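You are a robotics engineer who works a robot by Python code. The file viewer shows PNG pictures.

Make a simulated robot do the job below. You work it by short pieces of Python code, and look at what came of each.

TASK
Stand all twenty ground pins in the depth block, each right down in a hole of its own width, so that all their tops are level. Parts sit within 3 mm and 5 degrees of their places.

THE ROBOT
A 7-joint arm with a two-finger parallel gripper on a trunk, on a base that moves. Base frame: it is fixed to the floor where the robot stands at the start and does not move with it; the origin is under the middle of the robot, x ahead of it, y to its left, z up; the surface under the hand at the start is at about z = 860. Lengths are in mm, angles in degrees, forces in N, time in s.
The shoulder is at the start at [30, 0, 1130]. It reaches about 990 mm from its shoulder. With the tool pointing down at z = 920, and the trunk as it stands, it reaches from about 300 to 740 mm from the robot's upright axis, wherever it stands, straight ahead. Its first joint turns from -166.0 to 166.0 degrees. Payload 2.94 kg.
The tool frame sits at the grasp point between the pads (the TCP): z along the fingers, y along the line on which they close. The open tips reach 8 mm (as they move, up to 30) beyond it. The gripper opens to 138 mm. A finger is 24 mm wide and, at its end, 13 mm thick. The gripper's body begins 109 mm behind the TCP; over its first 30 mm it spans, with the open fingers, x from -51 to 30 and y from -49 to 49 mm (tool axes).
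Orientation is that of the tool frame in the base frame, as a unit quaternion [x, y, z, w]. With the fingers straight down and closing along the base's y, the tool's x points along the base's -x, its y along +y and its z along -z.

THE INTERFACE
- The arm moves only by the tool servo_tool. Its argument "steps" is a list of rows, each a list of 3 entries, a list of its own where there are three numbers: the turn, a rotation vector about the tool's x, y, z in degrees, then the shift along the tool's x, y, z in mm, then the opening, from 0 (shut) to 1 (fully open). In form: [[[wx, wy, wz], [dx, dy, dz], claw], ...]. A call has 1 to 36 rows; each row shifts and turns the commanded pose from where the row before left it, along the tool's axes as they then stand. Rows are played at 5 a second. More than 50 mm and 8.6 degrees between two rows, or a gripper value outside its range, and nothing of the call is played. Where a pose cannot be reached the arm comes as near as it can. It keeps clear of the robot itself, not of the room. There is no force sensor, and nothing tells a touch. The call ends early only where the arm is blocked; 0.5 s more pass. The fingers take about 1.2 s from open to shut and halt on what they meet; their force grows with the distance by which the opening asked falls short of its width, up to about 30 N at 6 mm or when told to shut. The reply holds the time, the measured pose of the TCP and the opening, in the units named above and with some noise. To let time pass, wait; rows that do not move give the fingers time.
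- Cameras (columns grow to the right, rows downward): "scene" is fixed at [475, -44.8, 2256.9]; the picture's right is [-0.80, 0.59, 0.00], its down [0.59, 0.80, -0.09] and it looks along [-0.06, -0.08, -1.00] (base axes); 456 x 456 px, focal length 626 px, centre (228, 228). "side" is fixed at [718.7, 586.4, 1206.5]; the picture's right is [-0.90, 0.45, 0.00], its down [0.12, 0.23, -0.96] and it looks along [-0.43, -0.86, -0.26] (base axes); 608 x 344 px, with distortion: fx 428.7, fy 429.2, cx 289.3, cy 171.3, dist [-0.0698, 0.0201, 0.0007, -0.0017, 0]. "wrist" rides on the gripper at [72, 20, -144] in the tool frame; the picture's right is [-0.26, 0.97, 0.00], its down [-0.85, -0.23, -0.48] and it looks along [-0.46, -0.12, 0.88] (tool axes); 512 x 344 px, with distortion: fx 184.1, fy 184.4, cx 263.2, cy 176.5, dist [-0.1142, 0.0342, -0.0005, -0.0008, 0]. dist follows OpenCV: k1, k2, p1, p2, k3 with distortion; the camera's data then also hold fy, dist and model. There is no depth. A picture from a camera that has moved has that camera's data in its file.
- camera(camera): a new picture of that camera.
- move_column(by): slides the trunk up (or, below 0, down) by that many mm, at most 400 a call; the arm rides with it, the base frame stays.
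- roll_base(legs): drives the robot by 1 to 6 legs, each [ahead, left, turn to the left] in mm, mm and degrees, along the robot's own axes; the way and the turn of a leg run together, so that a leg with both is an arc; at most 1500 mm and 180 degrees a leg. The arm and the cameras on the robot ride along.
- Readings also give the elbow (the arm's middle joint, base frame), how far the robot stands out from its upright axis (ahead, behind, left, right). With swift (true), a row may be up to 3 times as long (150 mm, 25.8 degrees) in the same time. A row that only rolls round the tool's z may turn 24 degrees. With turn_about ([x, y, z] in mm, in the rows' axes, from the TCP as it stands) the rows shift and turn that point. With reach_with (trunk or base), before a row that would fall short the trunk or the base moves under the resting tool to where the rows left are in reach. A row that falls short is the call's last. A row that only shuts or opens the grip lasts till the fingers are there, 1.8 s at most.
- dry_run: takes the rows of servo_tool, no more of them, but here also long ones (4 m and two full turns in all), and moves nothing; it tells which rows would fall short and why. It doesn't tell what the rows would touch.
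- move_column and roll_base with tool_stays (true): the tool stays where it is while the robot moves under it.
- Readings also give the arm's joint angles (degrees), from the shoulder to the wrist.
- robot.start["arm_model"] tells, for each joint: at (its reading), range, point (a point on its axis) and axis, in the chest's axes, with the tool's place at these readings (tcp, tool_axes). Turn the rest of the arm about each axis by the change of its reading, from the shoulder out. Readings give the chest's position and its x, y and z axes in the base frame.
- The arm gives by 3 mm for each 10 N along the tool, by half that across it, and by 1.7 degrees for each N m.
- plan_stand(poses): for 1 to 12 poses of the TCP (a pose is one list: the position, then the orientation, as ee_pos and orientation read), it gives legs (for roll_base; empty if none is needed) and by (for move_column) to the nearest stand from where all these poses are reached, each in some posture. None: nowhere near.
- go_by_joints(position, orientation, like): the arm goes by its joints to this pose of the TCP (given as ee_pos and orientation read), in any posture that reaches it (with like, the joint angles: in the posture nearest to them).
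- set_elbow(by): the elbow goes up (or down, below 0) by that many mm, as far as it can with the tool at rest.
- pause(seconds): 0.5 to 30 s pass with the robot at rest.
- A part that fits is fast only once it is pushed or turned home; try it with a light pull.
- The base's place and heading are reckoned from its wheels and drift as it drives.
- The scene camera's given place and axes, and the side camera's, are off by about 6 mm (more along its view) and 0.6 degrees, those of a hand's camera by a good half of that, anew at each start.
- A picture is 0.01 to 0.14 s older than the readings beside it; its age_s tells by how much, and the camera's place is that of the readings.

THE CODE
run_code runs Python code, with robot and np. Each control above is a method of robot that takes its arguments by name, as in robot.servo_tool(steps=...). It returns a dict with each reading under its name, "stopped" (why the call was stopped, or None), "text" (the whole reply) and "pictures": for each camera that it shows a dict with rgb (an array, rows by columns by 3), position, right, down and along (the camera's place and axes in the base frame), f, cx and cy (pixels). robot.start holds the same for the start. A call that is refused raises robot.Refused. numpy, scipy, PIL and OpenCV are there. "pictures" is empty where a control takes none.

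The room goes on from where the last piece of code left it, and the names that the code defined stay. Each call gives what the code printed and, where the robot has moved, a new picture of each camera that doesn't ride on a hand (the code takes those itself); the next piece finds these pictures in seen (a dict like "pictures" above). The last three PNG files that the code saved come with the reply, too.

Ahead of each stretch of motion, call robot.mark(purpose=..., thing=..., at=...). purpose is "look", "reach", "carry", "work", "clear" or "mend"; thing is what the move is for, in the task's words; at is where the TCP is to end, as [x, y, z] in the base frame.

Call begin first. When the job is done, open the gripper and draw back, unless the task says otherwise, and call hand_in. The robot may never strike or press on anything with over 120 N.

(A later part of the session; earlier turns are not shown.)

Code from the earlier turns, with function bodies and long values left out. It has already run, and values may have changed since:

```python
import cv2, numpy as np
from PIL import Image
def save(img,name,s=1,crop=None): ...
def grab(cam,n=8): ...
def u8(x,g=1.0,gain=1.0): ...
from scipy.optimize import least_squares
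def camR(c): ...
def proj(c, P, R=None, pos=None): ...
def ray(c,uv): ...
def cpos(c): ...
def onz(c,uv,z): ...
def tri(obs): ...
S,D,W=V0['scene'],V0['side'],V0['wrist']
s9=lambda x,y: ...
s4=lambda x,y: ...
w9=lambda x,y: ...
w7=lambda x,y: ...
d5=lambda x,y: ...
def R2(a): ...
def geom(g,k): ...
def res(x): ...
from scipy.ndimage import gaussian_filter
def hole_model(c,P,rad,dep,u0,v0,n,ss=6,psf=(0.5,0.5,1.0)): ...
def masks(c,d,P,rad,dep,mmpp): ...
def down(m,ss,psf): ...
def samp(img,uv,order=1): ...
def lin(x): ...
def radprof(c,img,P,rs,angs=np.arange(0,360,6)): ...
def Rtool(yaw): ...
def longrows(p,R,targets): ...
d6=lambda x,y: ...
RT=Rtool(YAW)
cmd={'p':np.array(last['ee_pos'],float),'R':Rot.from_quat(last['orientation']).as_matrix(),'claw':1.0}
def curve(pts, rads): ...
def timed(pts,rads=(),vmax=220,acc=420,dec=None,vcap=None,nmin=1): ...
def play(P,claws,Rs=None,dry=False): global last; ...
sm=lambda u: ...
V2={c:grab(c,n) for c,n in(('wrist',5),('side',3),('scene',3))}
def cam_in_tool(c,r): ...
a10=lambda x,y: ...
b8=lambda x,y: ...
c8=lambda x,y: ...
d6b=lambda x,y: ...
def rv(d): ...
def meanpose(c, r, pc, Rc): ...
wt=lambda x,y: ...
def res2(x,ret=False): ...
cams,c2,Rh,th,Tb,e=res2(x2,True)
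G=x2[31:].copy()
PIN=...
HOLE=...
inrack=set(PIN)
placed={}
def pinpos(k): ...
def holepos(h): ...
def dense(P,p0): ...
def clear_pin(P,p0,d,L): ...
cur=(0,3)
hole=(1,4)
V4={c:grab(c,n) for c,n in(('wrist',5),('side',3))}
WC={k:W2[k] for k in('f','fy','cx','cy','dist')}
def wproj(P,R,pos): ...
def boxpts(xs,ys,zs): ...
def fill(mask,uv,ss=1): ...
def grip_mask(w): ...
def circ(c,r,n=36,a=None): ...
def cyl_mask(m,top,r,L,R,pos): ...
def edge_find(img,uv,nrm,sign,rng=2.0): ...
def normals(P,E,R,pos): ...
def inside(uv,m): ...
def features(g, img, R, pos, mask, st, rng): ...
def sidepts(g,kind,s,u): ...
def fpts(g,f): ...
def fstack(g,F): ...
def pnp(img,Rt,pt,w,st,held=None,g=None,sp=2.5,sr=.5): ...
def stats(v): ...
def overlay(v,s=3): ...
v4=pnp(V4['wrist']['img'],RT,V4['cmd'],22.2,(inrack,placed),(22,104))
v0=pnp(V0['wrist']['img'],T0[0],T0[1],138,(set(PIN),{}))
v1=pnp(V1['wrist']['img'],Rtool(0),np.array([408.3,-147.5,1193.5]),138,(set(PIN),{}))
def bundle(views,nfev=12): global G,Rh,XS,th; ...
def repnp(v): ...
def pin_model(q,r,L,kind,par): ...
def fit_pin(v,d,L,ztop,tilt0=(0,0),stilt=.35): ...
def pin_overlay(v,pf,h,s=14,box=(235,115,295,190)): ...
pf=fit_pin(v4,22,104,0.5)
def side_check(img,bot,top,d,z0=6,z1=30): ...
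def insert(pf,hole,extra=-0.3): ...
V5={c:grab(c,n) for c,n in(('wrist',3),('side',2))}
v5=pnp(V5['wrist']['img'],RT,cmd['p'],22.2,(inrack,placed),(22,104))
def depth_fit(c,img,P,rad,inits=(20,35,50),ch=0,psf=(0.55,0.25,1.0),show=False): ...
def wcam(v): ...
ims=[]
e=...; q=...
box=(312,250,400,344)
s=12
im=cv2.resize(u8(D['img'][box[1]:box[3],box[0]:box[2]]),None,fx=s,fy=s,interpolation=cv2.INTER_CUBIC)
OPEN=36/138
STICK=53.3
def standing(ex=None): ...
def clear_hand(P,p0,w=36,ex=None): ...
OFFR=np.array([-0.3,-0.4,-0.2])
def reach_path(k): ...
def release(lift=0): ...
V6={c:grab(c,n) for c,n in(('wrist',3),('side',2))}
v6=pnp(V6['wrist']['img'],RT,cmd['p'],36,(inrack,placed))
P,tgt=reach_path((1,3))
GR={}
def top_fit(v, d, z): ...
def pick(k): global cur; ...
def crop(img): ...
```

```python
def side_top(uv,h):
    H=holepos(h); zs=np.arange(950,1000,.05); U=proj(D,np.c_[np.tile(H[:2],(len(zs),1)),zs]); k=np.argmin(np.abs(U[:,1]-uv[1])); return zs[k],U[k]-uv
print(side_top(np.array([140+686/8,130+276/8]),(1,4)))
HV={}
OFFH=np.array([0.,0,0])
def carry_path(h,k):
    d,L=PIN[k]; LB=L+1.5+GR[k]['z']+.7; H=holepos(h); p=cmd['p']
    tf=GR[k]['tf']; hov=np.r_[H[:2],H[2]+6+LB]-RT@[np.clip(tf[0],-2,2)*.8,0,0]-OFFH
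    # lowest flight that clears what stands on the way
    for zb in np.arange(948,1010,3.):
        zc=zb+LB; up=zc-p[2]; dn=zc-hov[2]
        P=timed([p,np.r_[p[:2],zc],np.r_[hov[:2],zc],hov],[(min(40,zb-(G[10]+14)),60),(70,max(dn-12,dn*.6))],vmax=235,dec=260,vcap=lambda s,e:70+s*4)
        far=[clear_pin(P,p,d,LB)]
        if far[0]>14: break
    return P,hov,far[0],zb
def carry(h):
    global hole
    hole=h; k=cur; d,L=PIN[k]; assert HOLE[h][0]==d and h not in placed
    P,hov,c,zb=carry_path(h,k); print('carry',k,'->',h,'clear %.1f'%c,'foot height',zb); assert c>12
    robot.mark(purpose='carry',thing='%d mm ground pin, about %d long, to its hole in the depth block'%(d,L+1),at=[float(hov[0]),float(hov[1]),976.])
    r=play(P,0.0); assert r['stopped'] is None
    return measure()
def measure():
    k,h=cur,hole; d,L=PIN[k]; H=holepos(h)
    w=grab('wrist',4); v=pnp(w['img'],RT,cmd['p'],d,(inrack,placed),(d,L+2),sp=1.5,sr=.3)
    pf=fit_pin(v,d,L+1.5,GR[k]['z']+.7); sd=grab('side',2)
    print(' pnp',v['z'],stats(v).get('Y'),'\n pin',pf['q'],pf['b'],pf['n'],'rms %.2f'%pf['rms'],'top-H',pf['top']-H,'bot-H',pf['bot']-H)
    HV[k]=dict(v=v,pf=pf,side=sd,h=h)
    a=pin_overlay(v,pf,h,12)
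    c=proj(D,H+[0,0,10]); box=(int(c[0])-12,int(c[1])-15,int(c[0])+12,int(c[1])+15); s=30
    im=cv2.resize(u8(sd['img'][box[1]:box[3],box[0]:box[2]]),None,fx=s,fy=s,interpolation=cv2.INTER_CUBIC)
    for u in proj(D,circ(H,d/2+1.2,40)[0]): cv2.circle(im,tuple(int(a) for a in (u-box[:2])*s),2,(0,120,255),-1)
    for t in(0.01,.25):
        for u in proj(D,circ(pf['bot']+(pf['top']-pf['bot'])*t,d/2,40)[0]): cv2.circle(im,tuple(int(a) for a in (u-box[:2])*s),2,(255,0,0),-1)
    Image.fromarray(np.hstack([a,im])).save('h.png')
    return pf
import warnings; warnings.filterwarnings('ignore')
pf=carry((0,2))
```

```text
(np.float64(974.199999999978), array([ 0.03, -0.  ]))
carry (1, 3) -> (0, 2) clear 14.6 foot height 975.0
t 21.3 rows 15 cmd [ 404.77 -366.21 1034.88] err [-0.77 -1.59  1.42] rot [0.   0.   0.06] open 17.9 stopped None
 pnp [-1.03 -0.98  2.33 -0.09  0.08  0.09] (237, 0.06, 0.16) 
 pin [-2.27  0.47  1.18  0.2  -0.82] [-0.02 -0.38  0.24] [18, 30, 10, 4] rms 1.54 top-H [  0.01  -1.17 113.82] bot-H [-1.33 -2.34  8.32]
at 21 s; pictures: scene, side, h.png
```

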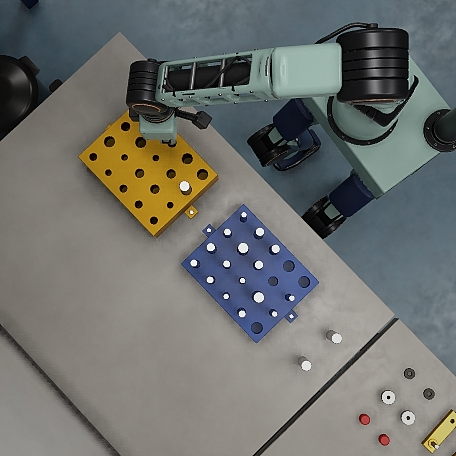

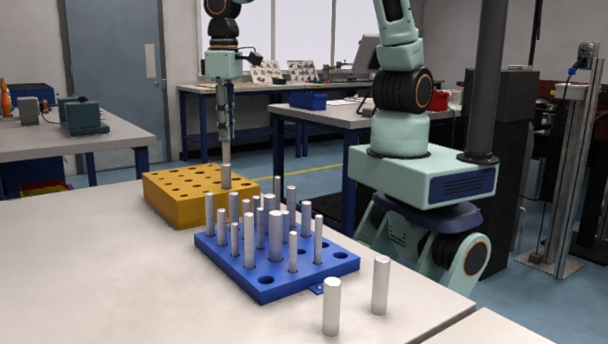

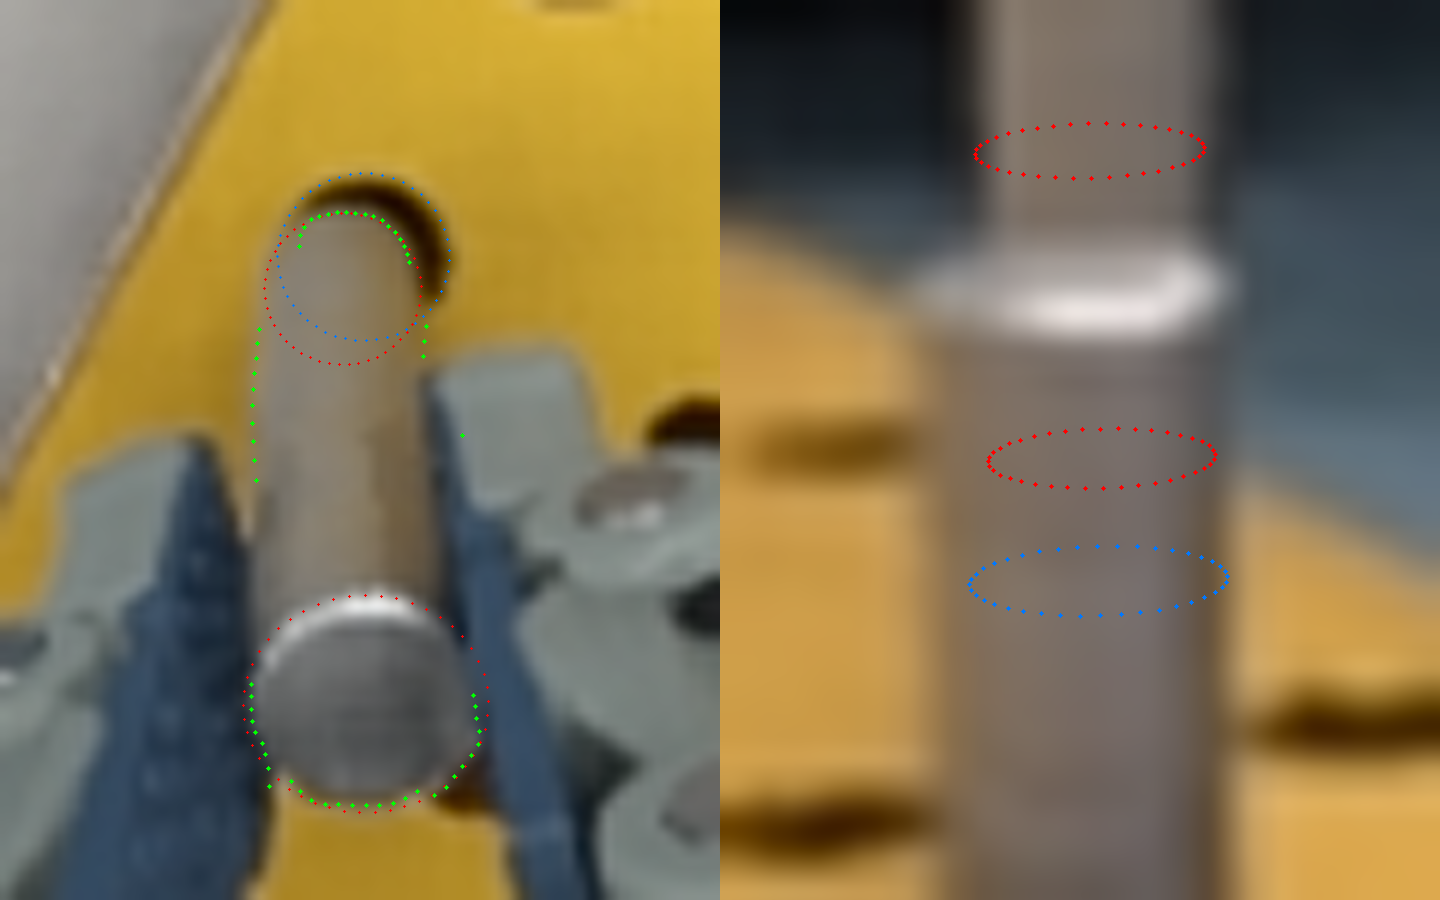

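```python
def correction(pf,h):
    H=holepos(h); dep=pf['L']-STICK
    ref=pf['bot']+(pf['top']-pf['bot'])*(0.25*dep/pf['L'])
    return np.r_[(H-ref)[:2],0],pf['bot'][2]-H[2],dep
def centre(pf):
    cor,gap,dep=correction(pf,hole); p=cmd['p'].copy(); q=p+cor-[0,0,max(gap-3,0)]
    print(' centre by',cor[:2]); play([p+(q-p)*.6,q],0.0)
    return measure()
hv1=HV[cur]
pf=centre(pf)
```

```text
centre by [1.17 2.2 ]
t 22.0 rows 2 cmd [ 405.93 -364.02 1029.56] err [ 0.57 -1.68  0.34] rot [-0.07  0.15  0.02] open 17.9 stopped None
 pnp [-0.53 -0.65  1.71 -0.08 -0.    0.06] (227, 0.09, 0.15) 
 pin [-2.69  0.22  1.18  0.18 -1.19] [-0.04 -0.43  0.01] [21, 31, 10, 2] rms 1.50 top-H [  1.86   0.9  107.88] bot-H [ 0.29 -0.81  2.38]
at 22 s; pictures: scene, side, h.png
```

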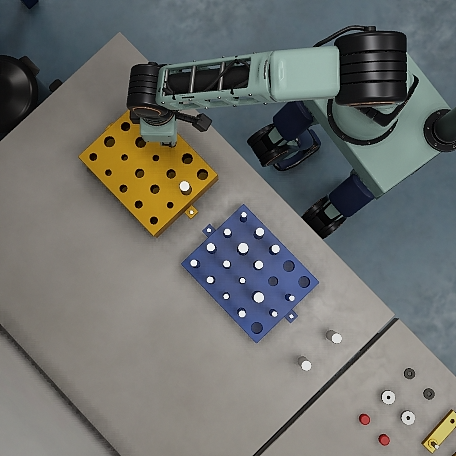

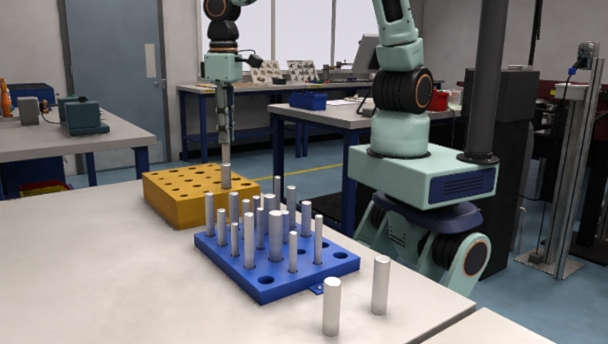

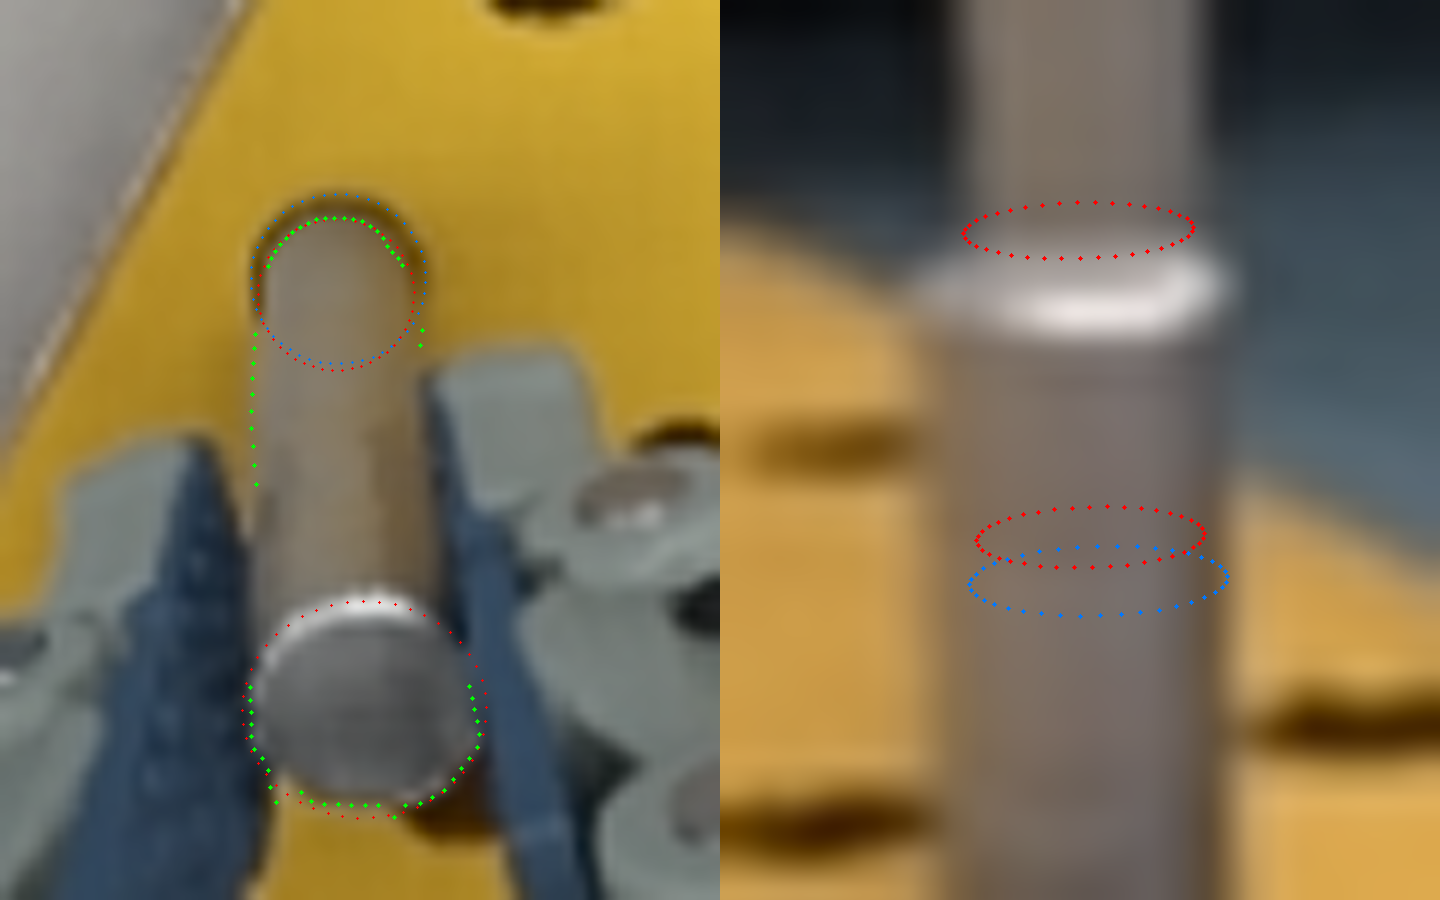

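```python
ZTOP=974.6
def insert(pf,gain=1.0,extra=0.0):
    cor,gap,dep=correction(pf,hole); cor=cor*gain; p=cmd['p'].copy()
    drop=pf['top'][2]-ZTOP+extra
    p1=p+cor-[0,0,max(gap-3,.8)]; p2=p+cor-[0,0,drop]
    P=timed([p,p1,p2],[(1,1)],vmax=85,acc=250,dec=160,vcap=lambda s,e:22+np.maximum(s-gap-2,0)*6)
    print(' insert cor',cor[:2],'gap %.1f drop %.1f'%(gap,drop))
    r=play(P,0.0)
    d,L=PIN[cur]; w=grab('wrist',2); v=pnp(w['img'],RT,cmd['p'],d,(inrack,placed),(d,60),sp=2.5,sr=.3)
    ztop=v['pt'][2]-pf['q'][2]; tf=top_fit(v,d,pf['q'][2]); HV[cur]['in']=v
    print(' seated pnp',v['z'],'top z %.1f'%ztop,'top in tool',tf,'was',pf['q'][:2])
    return r,v,ztop,tf
r,v,zt,tf=insert(pf,.7)
save(np.hstack([crop(HV[cur]['v']['img']),crop(v['img'])]),'a.png',6)
```

```text
insert cor [-0.34  0.42] gap 2.4 drop 55.5
t 23.8 rows 7 cmd [ 405.6  -363.6   974.07] err [ 0.3  -3.3   3.43] rot [-0.4  -0.11 -0.09] open 17.9 stopped None
 seated pnp [-0.56 -2.14  3.74 -0.34 -0.21 -0.05] top z 976.6 top in tool [-2.73 -0.29  1.18] was [-2.69  0.22]
at 24 s; pictures: scene, side, a.png
```

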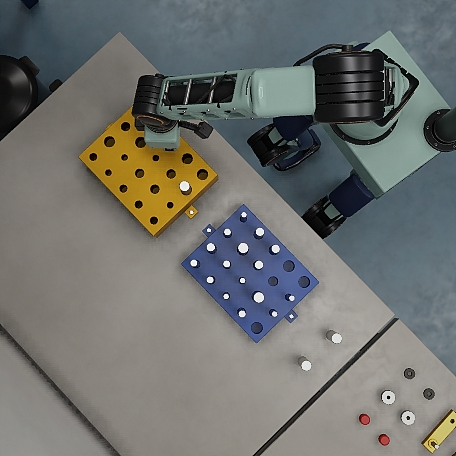

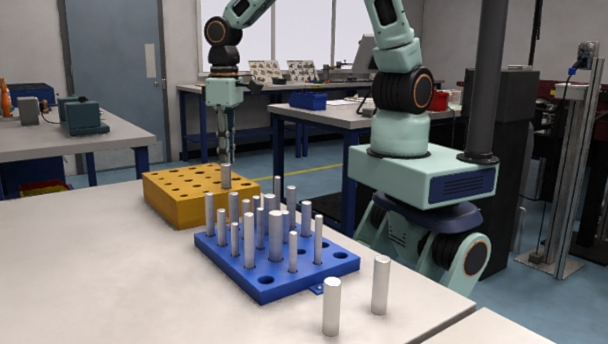

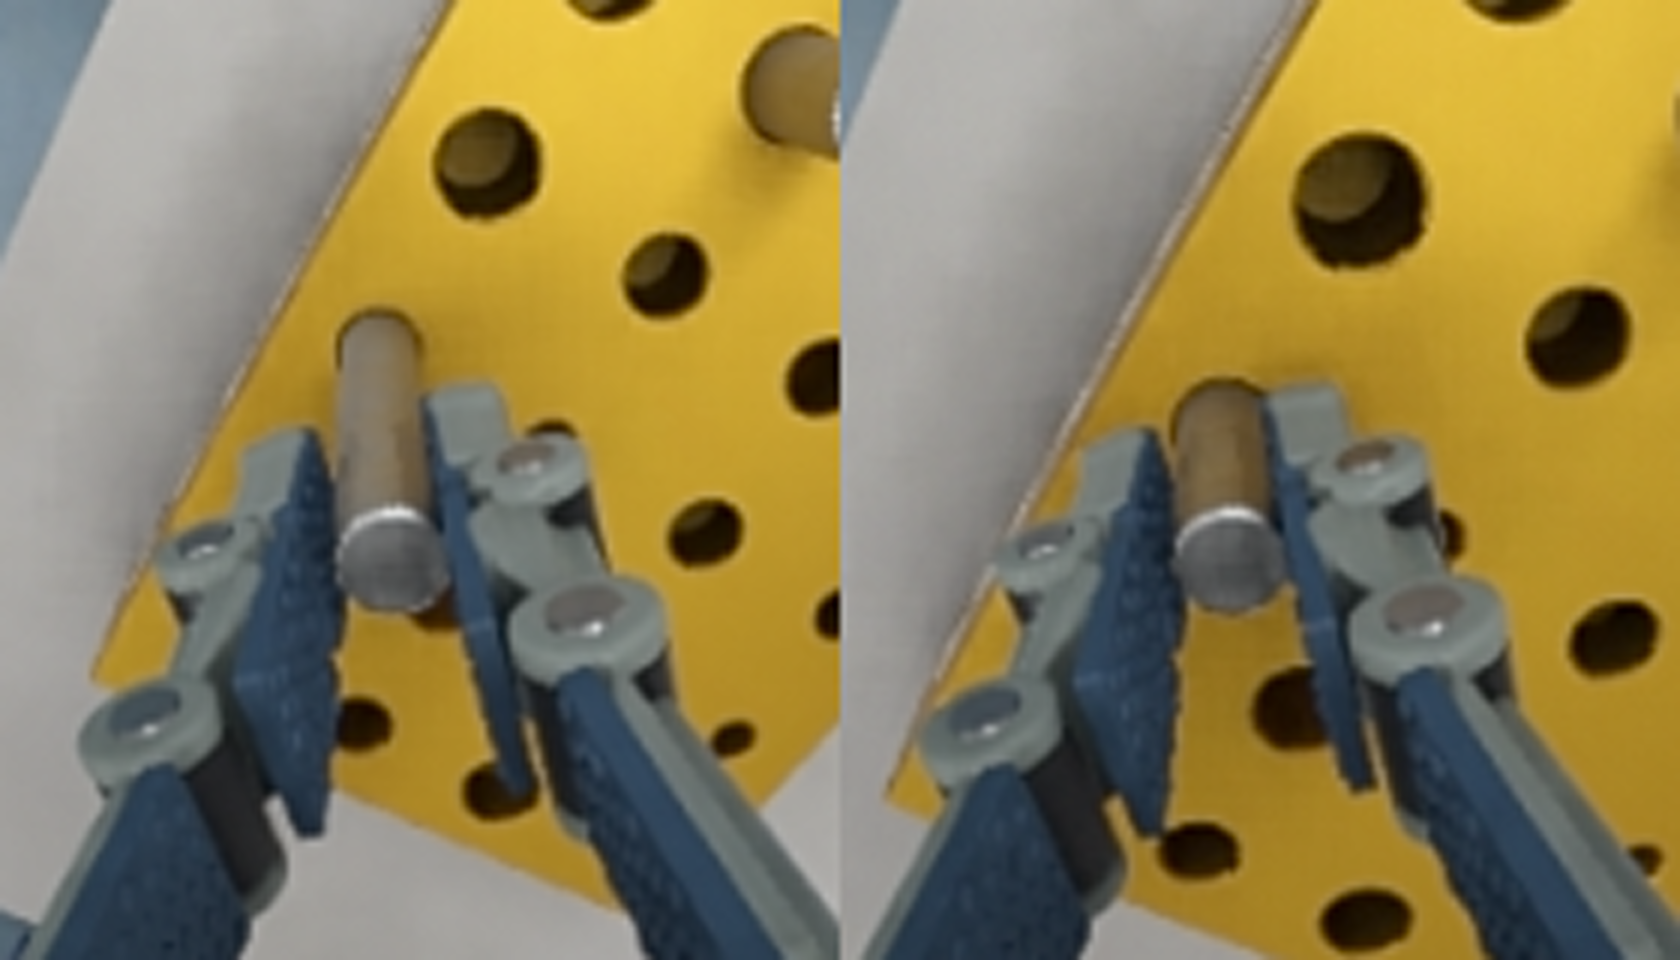

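```python
def release():
    robot.mark(purpose='clear',thing='ground pin standing in the depth block',at=[float(cmd['p'][0]),float(cmd['p'][1]),1015.])
    play([cmd['p']],OPEN); placed[hole]=cur
    d=PIN[cur][0]; w=grab('wrist',2); v=pnp(w['img'],RT,cmd['p'],36,(inrack,placed),(d,60),sp=2.5,sr=.3); HV[cur]['free']=v
    # height of the top, taking the pin as centred in its hole
    H=holepos(hole); t=top_fit(v,d,v['pt'][2]-ZTOP); Pw_=v['pt']+v['Rt']@t; c=v['cam'][1]; dv=Pw_-c
    lam=np.dot((H-c)[:2],dv[:2])/np.dot(dv[:2],dv[:2]); print(' free: pnp',v['z'],'top offset',(Pw_-H)[:2],'top z if centred %.1f'%(c+lam*dv)[2])
release()
pick((3,3))
save(np.hstack([crop(GR[cur]['v']['img']),crop(GR[cur]['closed'])]),'a.png',5)
save(u8(GR[cur]['side']['img']),'si.png',10,(140,140,270,210))
pf=carry((3,4))
```

```text
t 24.4 rows 1 cmd [ 405.6  -363.6   974.07] err [1.1  1.8  1.83] rot [ 0.25  0.04 -0.09] open 36.0 stopped None
 free: pnp [-0.27  1.76  1.85  0.21 -0.08 -0.01] top offset [-0.33 -0.59] top z if centred 975.1
reach (3, 3) (15, 104) clear 5.3
t 28.0 rows 16 cmd [499.91  17.26 971.07] err [ 1.69 -0.66  0.73] rot [-0.18  0.18 -0.2 ] open 36.0 stopped None
 pnp [ 0.35  1.19  2.02 -0.4  -0.18 -0.16] pin in tool [-0.43 -1.65  2.73] seen [-0.19 -1.28  2.73]
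t 28.8 rows 1 cmd [499.91  17.26 971.07] err [ 1.89 -0.86  0.53] rot [-0.18  0.18 -0.2 ] open 15.1 stopped None
carry (3, 3) -> (3, 4) clear 15.7 foot height 978.0
t 31.9 rows 13 cmd [ 535.52 -252.5  1037.14] err [ 0.08 -2.    1.06] rot [-0.18  0.18 -0.2 ] open 15.1 stopped None
 pnp [-0.95 -0.49  2.08 -0.34 -0.15 -0.17] (334, 0.11, 0.11) 
 pin [-0.71  0.42  3.44  0.23 -0.71] [-0.02 -0.32  0.17] [18, 30, 10, 7] rms 1.44 top-H [ -0.25  -0.51 113.58] bot-H [-1.09 -1.93  8.08]
at 32 s; pictures: scene, side, a.png, si.png, h.png
```

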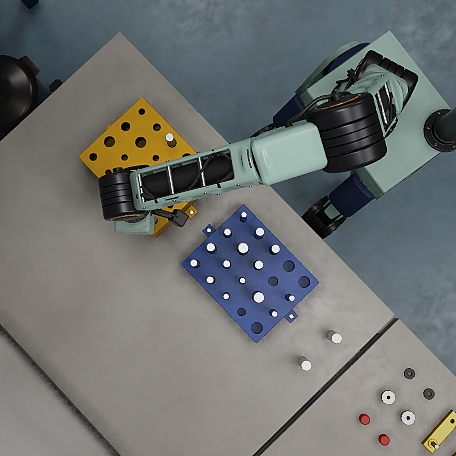

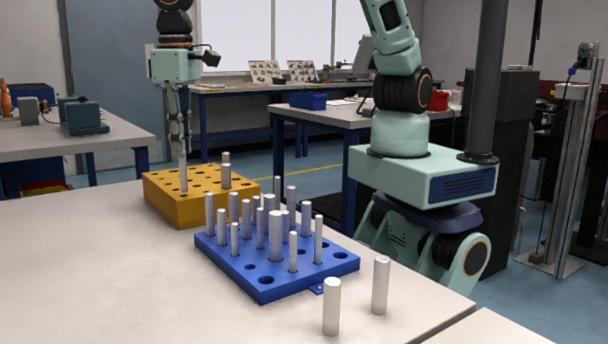

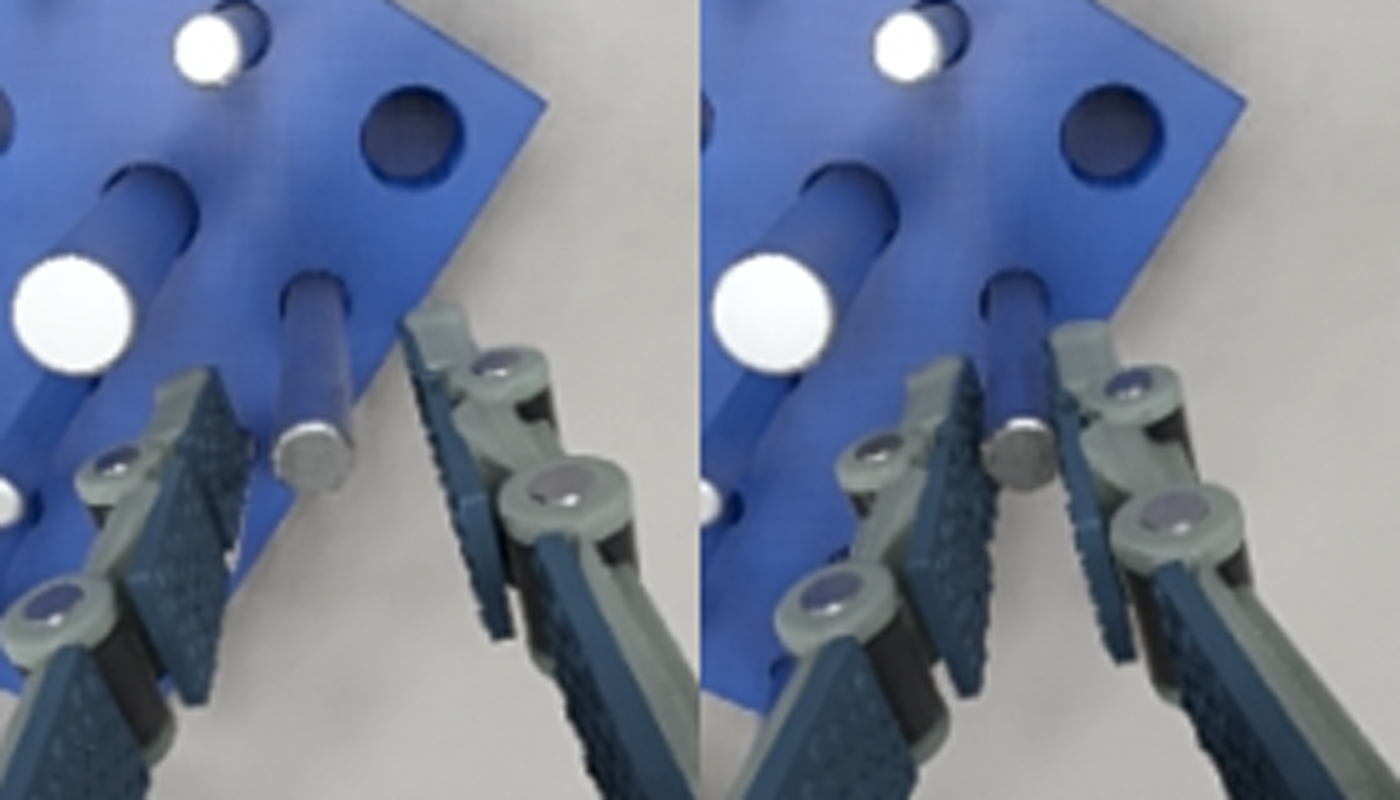

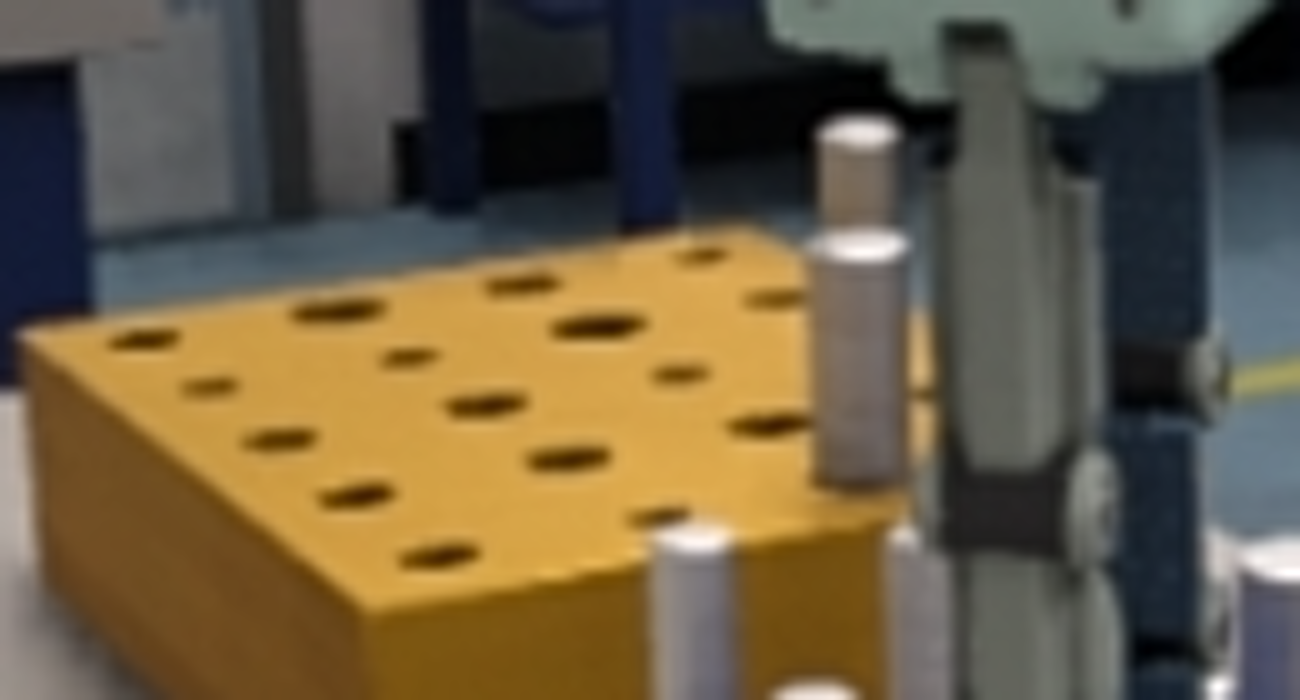

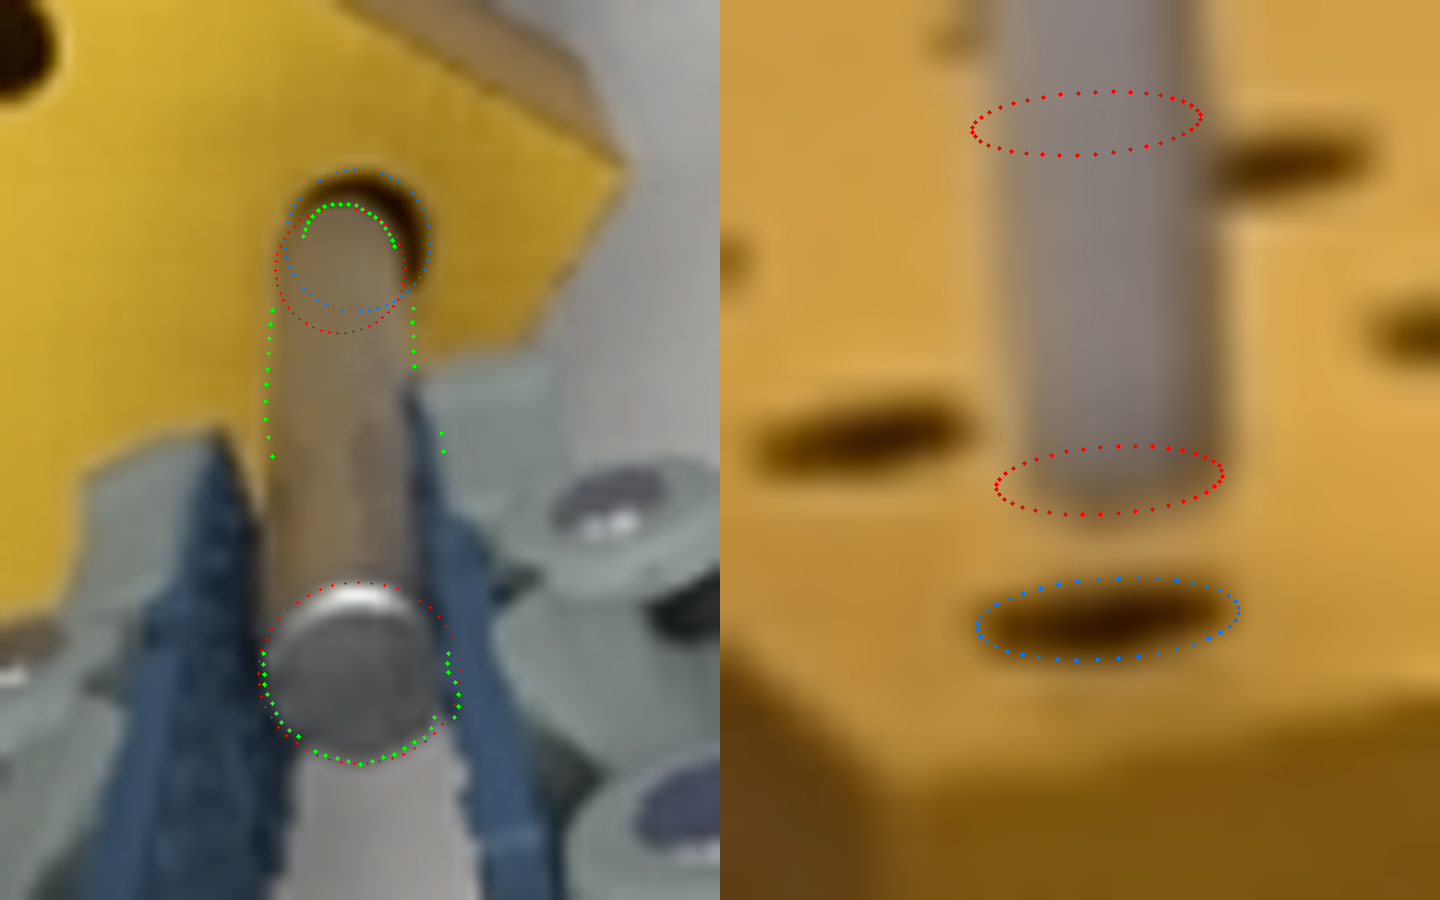

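```python
print(side_top(np.array([140+859/10,140+131/10]),(0,2)))
XB=0.4; ZTOP=975.0
def correction(pf,h):
    H=holepos(h); dep=pf['L']-STICK
    ref=pf['bot']+(pf['top']-pf['bot'])*(0.2*dep/pf['L'])+RT@[XB,0,0]
    return np.r_[(H-ref)[:2],0],pf['bot'][2]-H[2],dep
def insert(pf,gain=1.0,extra=0.0):
    cor,gap,dep=correction(pf,hole); cor=cor*gain; p=cmd['p'].copy()
    drop=pf['top'][2]-ZTOP+extra
    p1=p+cor-[0,0,max(gap-4.5,.8)]; p2=p+cor-[0,0,drop]
    P=timed([p,p1,p2],[(1,1)],vmax=85,acc=250,dec=160,vcap=lambda s,e:19+np.maximum(s-gap-2,0)*6)
    print(' insert cor',cor[:2],'gap %.1f drop %.1f'%(gap,drop))
    r=play(P,0.0)
    d,L=PIN[cur]; w=grab('wrist',2); v=pnp(w['img'],RT,cmd['p'],d,(inrack,placed),(d,60),sp=2.5,sr=.3)
    ztop=v['pt'][2]-pf['q'][2]; tf=top_fit(v,d,pf['q'][2]); HV[cur]['in']=v
    print(' seated pnp',v['z'],'top z %.1f'%ztop,'top in tool',tf,'was',pf['q'][:2])
    ok=r['stopped'] is None and abs(ztop-ZTOP)<2.8 and np.linalg.norm(tf[:2]-pf['q'][:2])<1.5
    return ok,v
ok,v=insert(pf); print(ok)
save(np.hstack([crop(HV[cur]['v']['img']),crop(v['img'])]),'a.png',6)
for vv in(HV[cur]['v'],v):
    print(vv['cam'][1]-holepos((2,4)))
```

```text
(np.float64(974.2999999999779), array([ 0.1, -0. ]))
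 insert cor [1.33 1.55] gap 8.1 drop 60.8
t 33.9 rows 8 cmd [ 536.85 -250.96  976.35] err [ 1.15 -2.44  1.45] rot [-0.18  0.18 -0.09] open 15.1 stopped None
 seated pnp [-0.81 -1.18  1.59 -0.41 -0.18 -0.26] top z 974.5 top in tool [-0.94  0.17  3.44] was [-0.71  0.42]
True
[  0.94  64.65 258.3 ]
[  2.42  65.74 196.92]
at 34 s; pictures: scene, side, a.png
```

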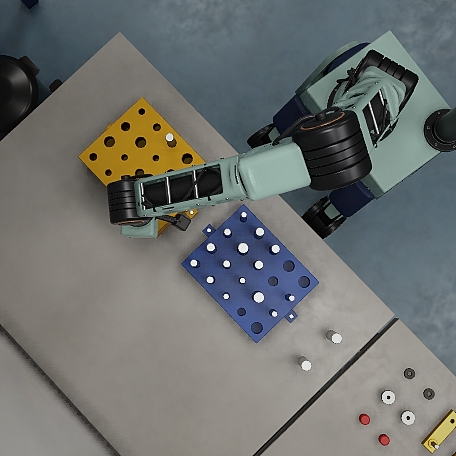

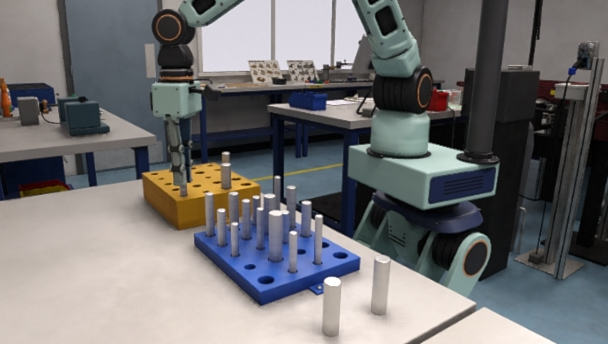

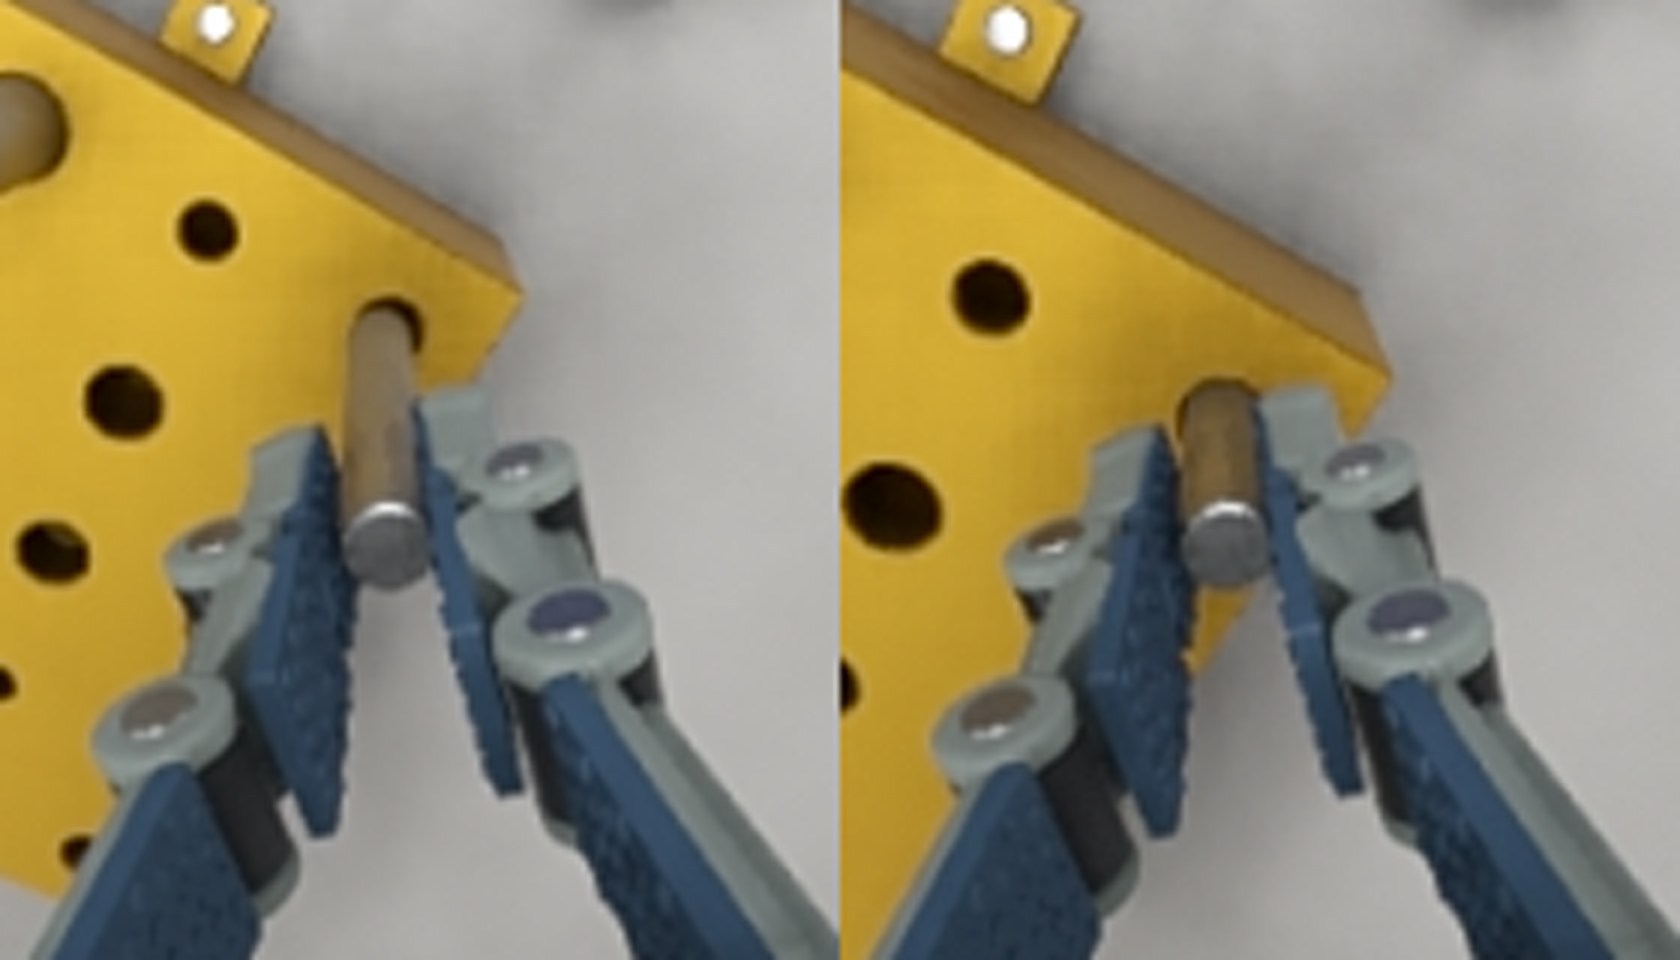

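```python
OFFR=np.array([0.3,1.0,0.7]); OFFH=np.array([-0.9,-1.3,2.0]); ZTOP=974.6; STICK=52.2
release()
pick((2,3))
save(np.hstack([crop(GR[cur]['v']['img']),crop(GR[cur]['closed'])]),'a.png',5)
pf=carry((0,3))
```

```text
t 34.6 rows 1 cmd [ 536.85 -250.96  976.35] err [ 1.65 -0.84 -0.55] rot [ 0.11 -0.04 -0.2 ] open 36.2 stopped None
 free: pnp [ 0.29  1.04  1.02 -0.03 -0.42 -0.25] top offset [ 0.35 -0.53] top z if centred 975.8
reach (2, 3) (22, 96) clear 6.0
t 37.7 rows 13 cmd [451.8    9.56 962.15] err [ 1.3   0.04 -3.05] rot [ 0.11 -0.04 -0.2 ] open 36.2 stopped None
 pnp [ 0.18  1.12 -1.5  -0.2  -0.45 -0.17] pin in tool [-0.18 -0.02 -1.7 ] seen [ 0.15  0.26 -1.7 ]
t 38.4 rows 1 cmd [451.8    9.56 962.15] err [ 1.2  -0.06 -2.95] rot [ 0.11 -0.04 -0.2 ] open 21.8 stopped None
carry (2, 3) -> (0, 3) clear 14.3 foot height 987.0
t 41.8 rows 15 cmd [ 400.39 -318.22 1022.72] err [ 0.91  1.72 -0.52] rot [ 0.11 -0.04 -0.2 ] open 21.8 stopped None
 pnp [-0.9   3.18  1.58 -0.24 -0.02 -0.18] (123, 0.05, 0.19) 
 pin [-0.1   0.58 -0.99 -1.14 -1.48] [-0.01  0.13  0.07] [21, 31, 10, 1] rms 1.64 top-H [  0.52   4.81 103.08] bot-H [0.58 1.22 5.59]
at 42 s; pictures: scene, side, a.png, h.png
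```

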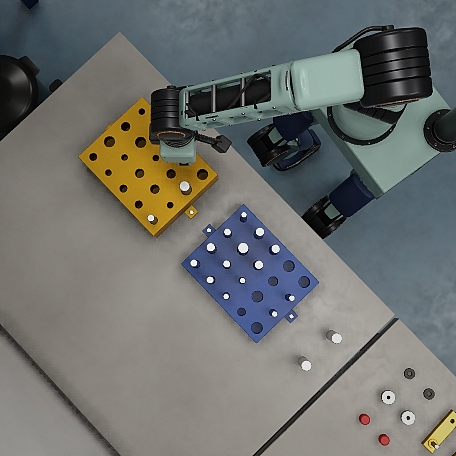

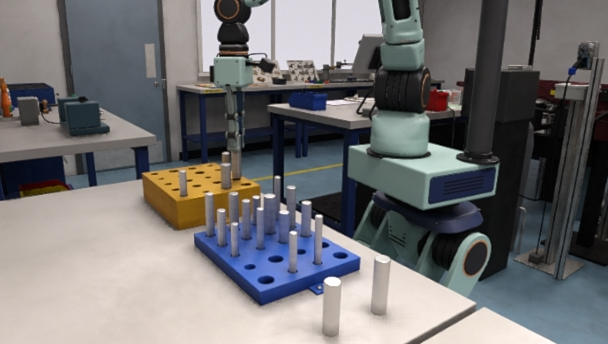

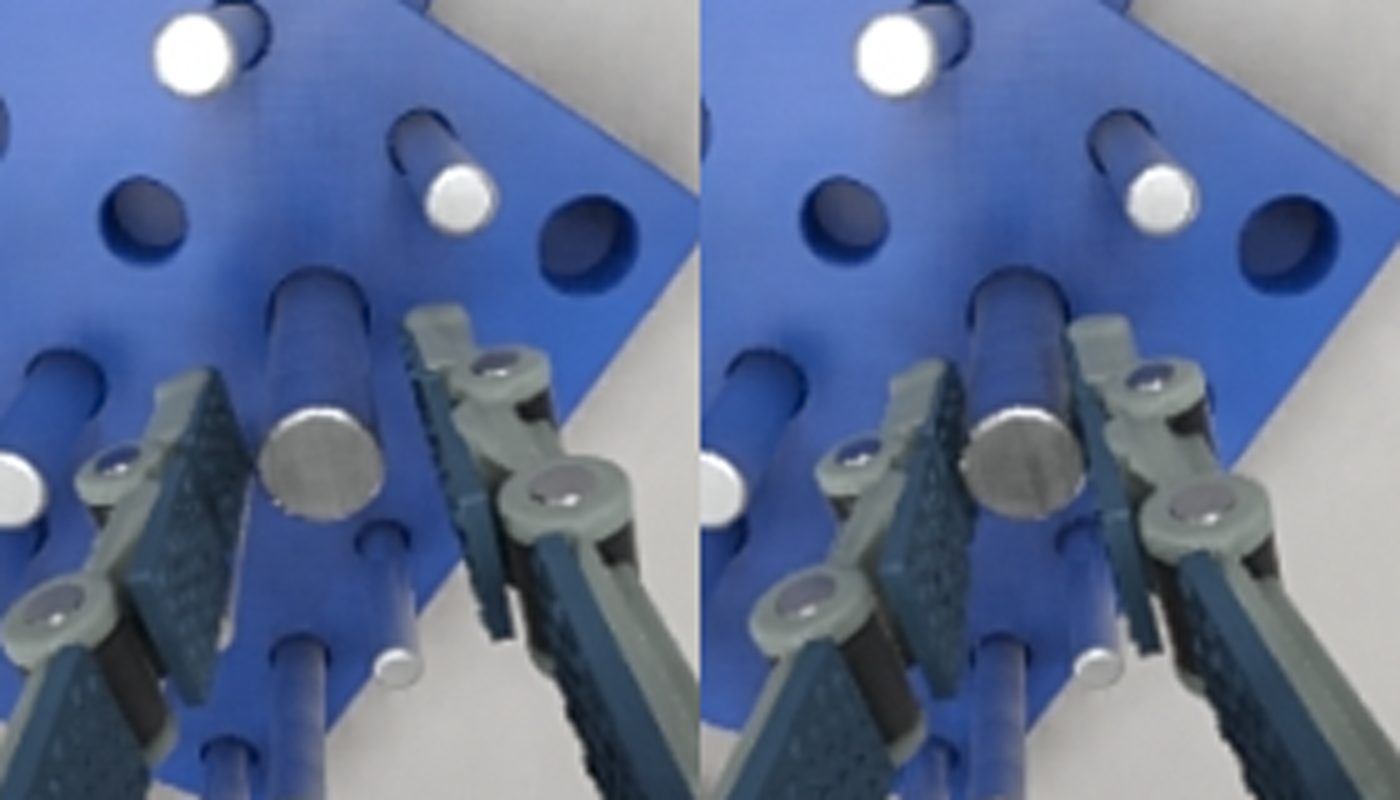

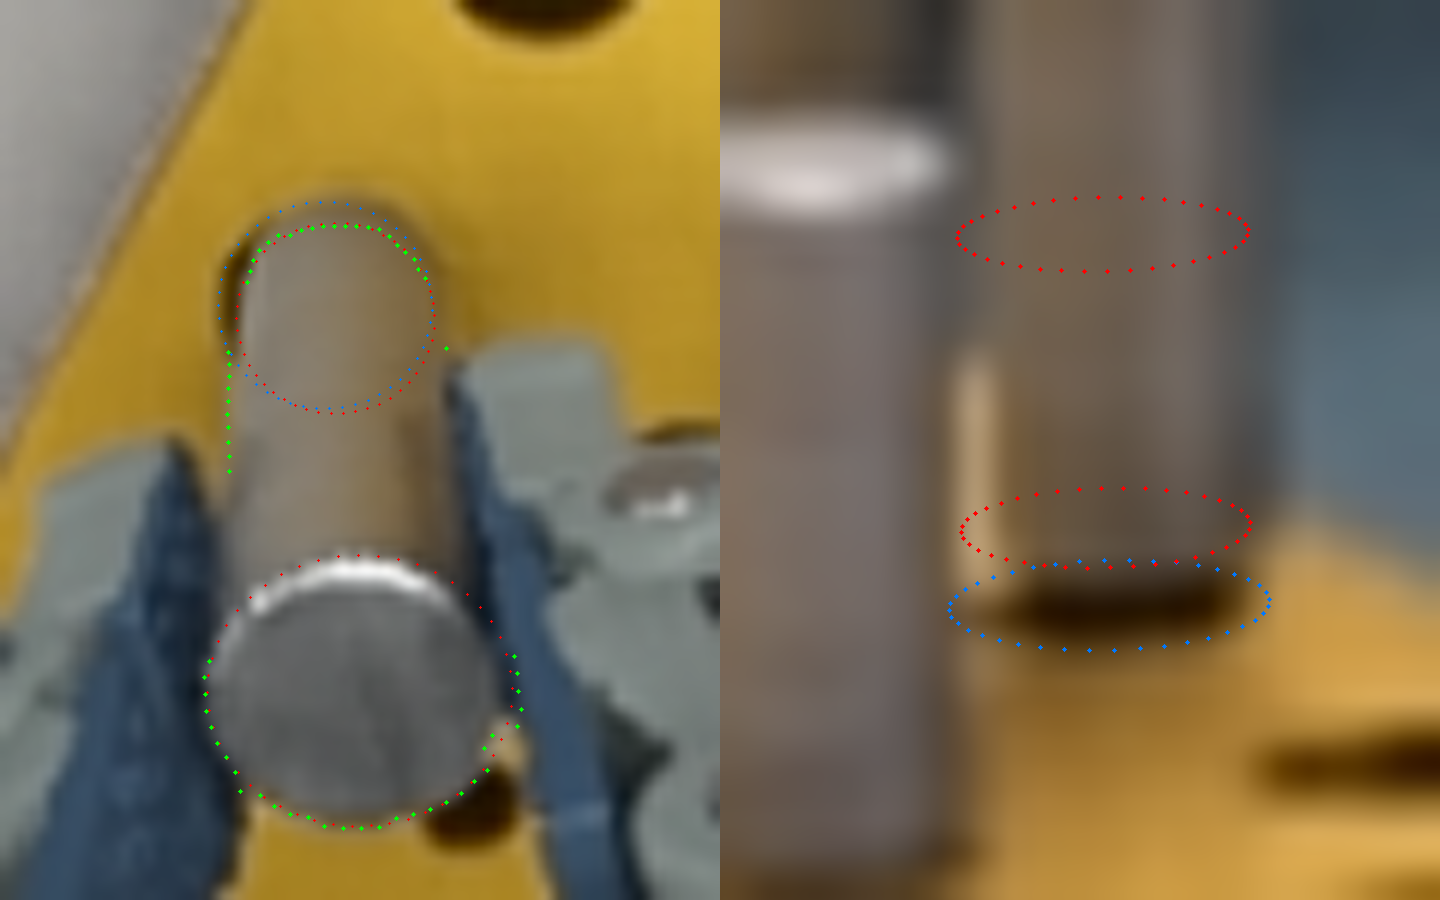

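```python
rows=[]
for vv in(v4,hv1['v'],HV[(3,3)]['v'],HV[(2,3)]['v']):
    im=vv['img'][122:160,245:283]; im=im/np.percentile(im[...,0],90)*180
    ch=[u8(im),np.repeat(u8(im[...,2]*2)[...,None],3,2),np.repeat(u8(im@[.299,.587,.114]*1.5)[...,None],3,2)]
    rows.append(np.vstack(ch))
Image.fromarray(cv2.resize(np.hstack(rows),None,fx=10,fy=10,interpolation=cv2.INTER_NEAREST)).save('a.png')
```

```text
at 42 s; pictures: a.png
```

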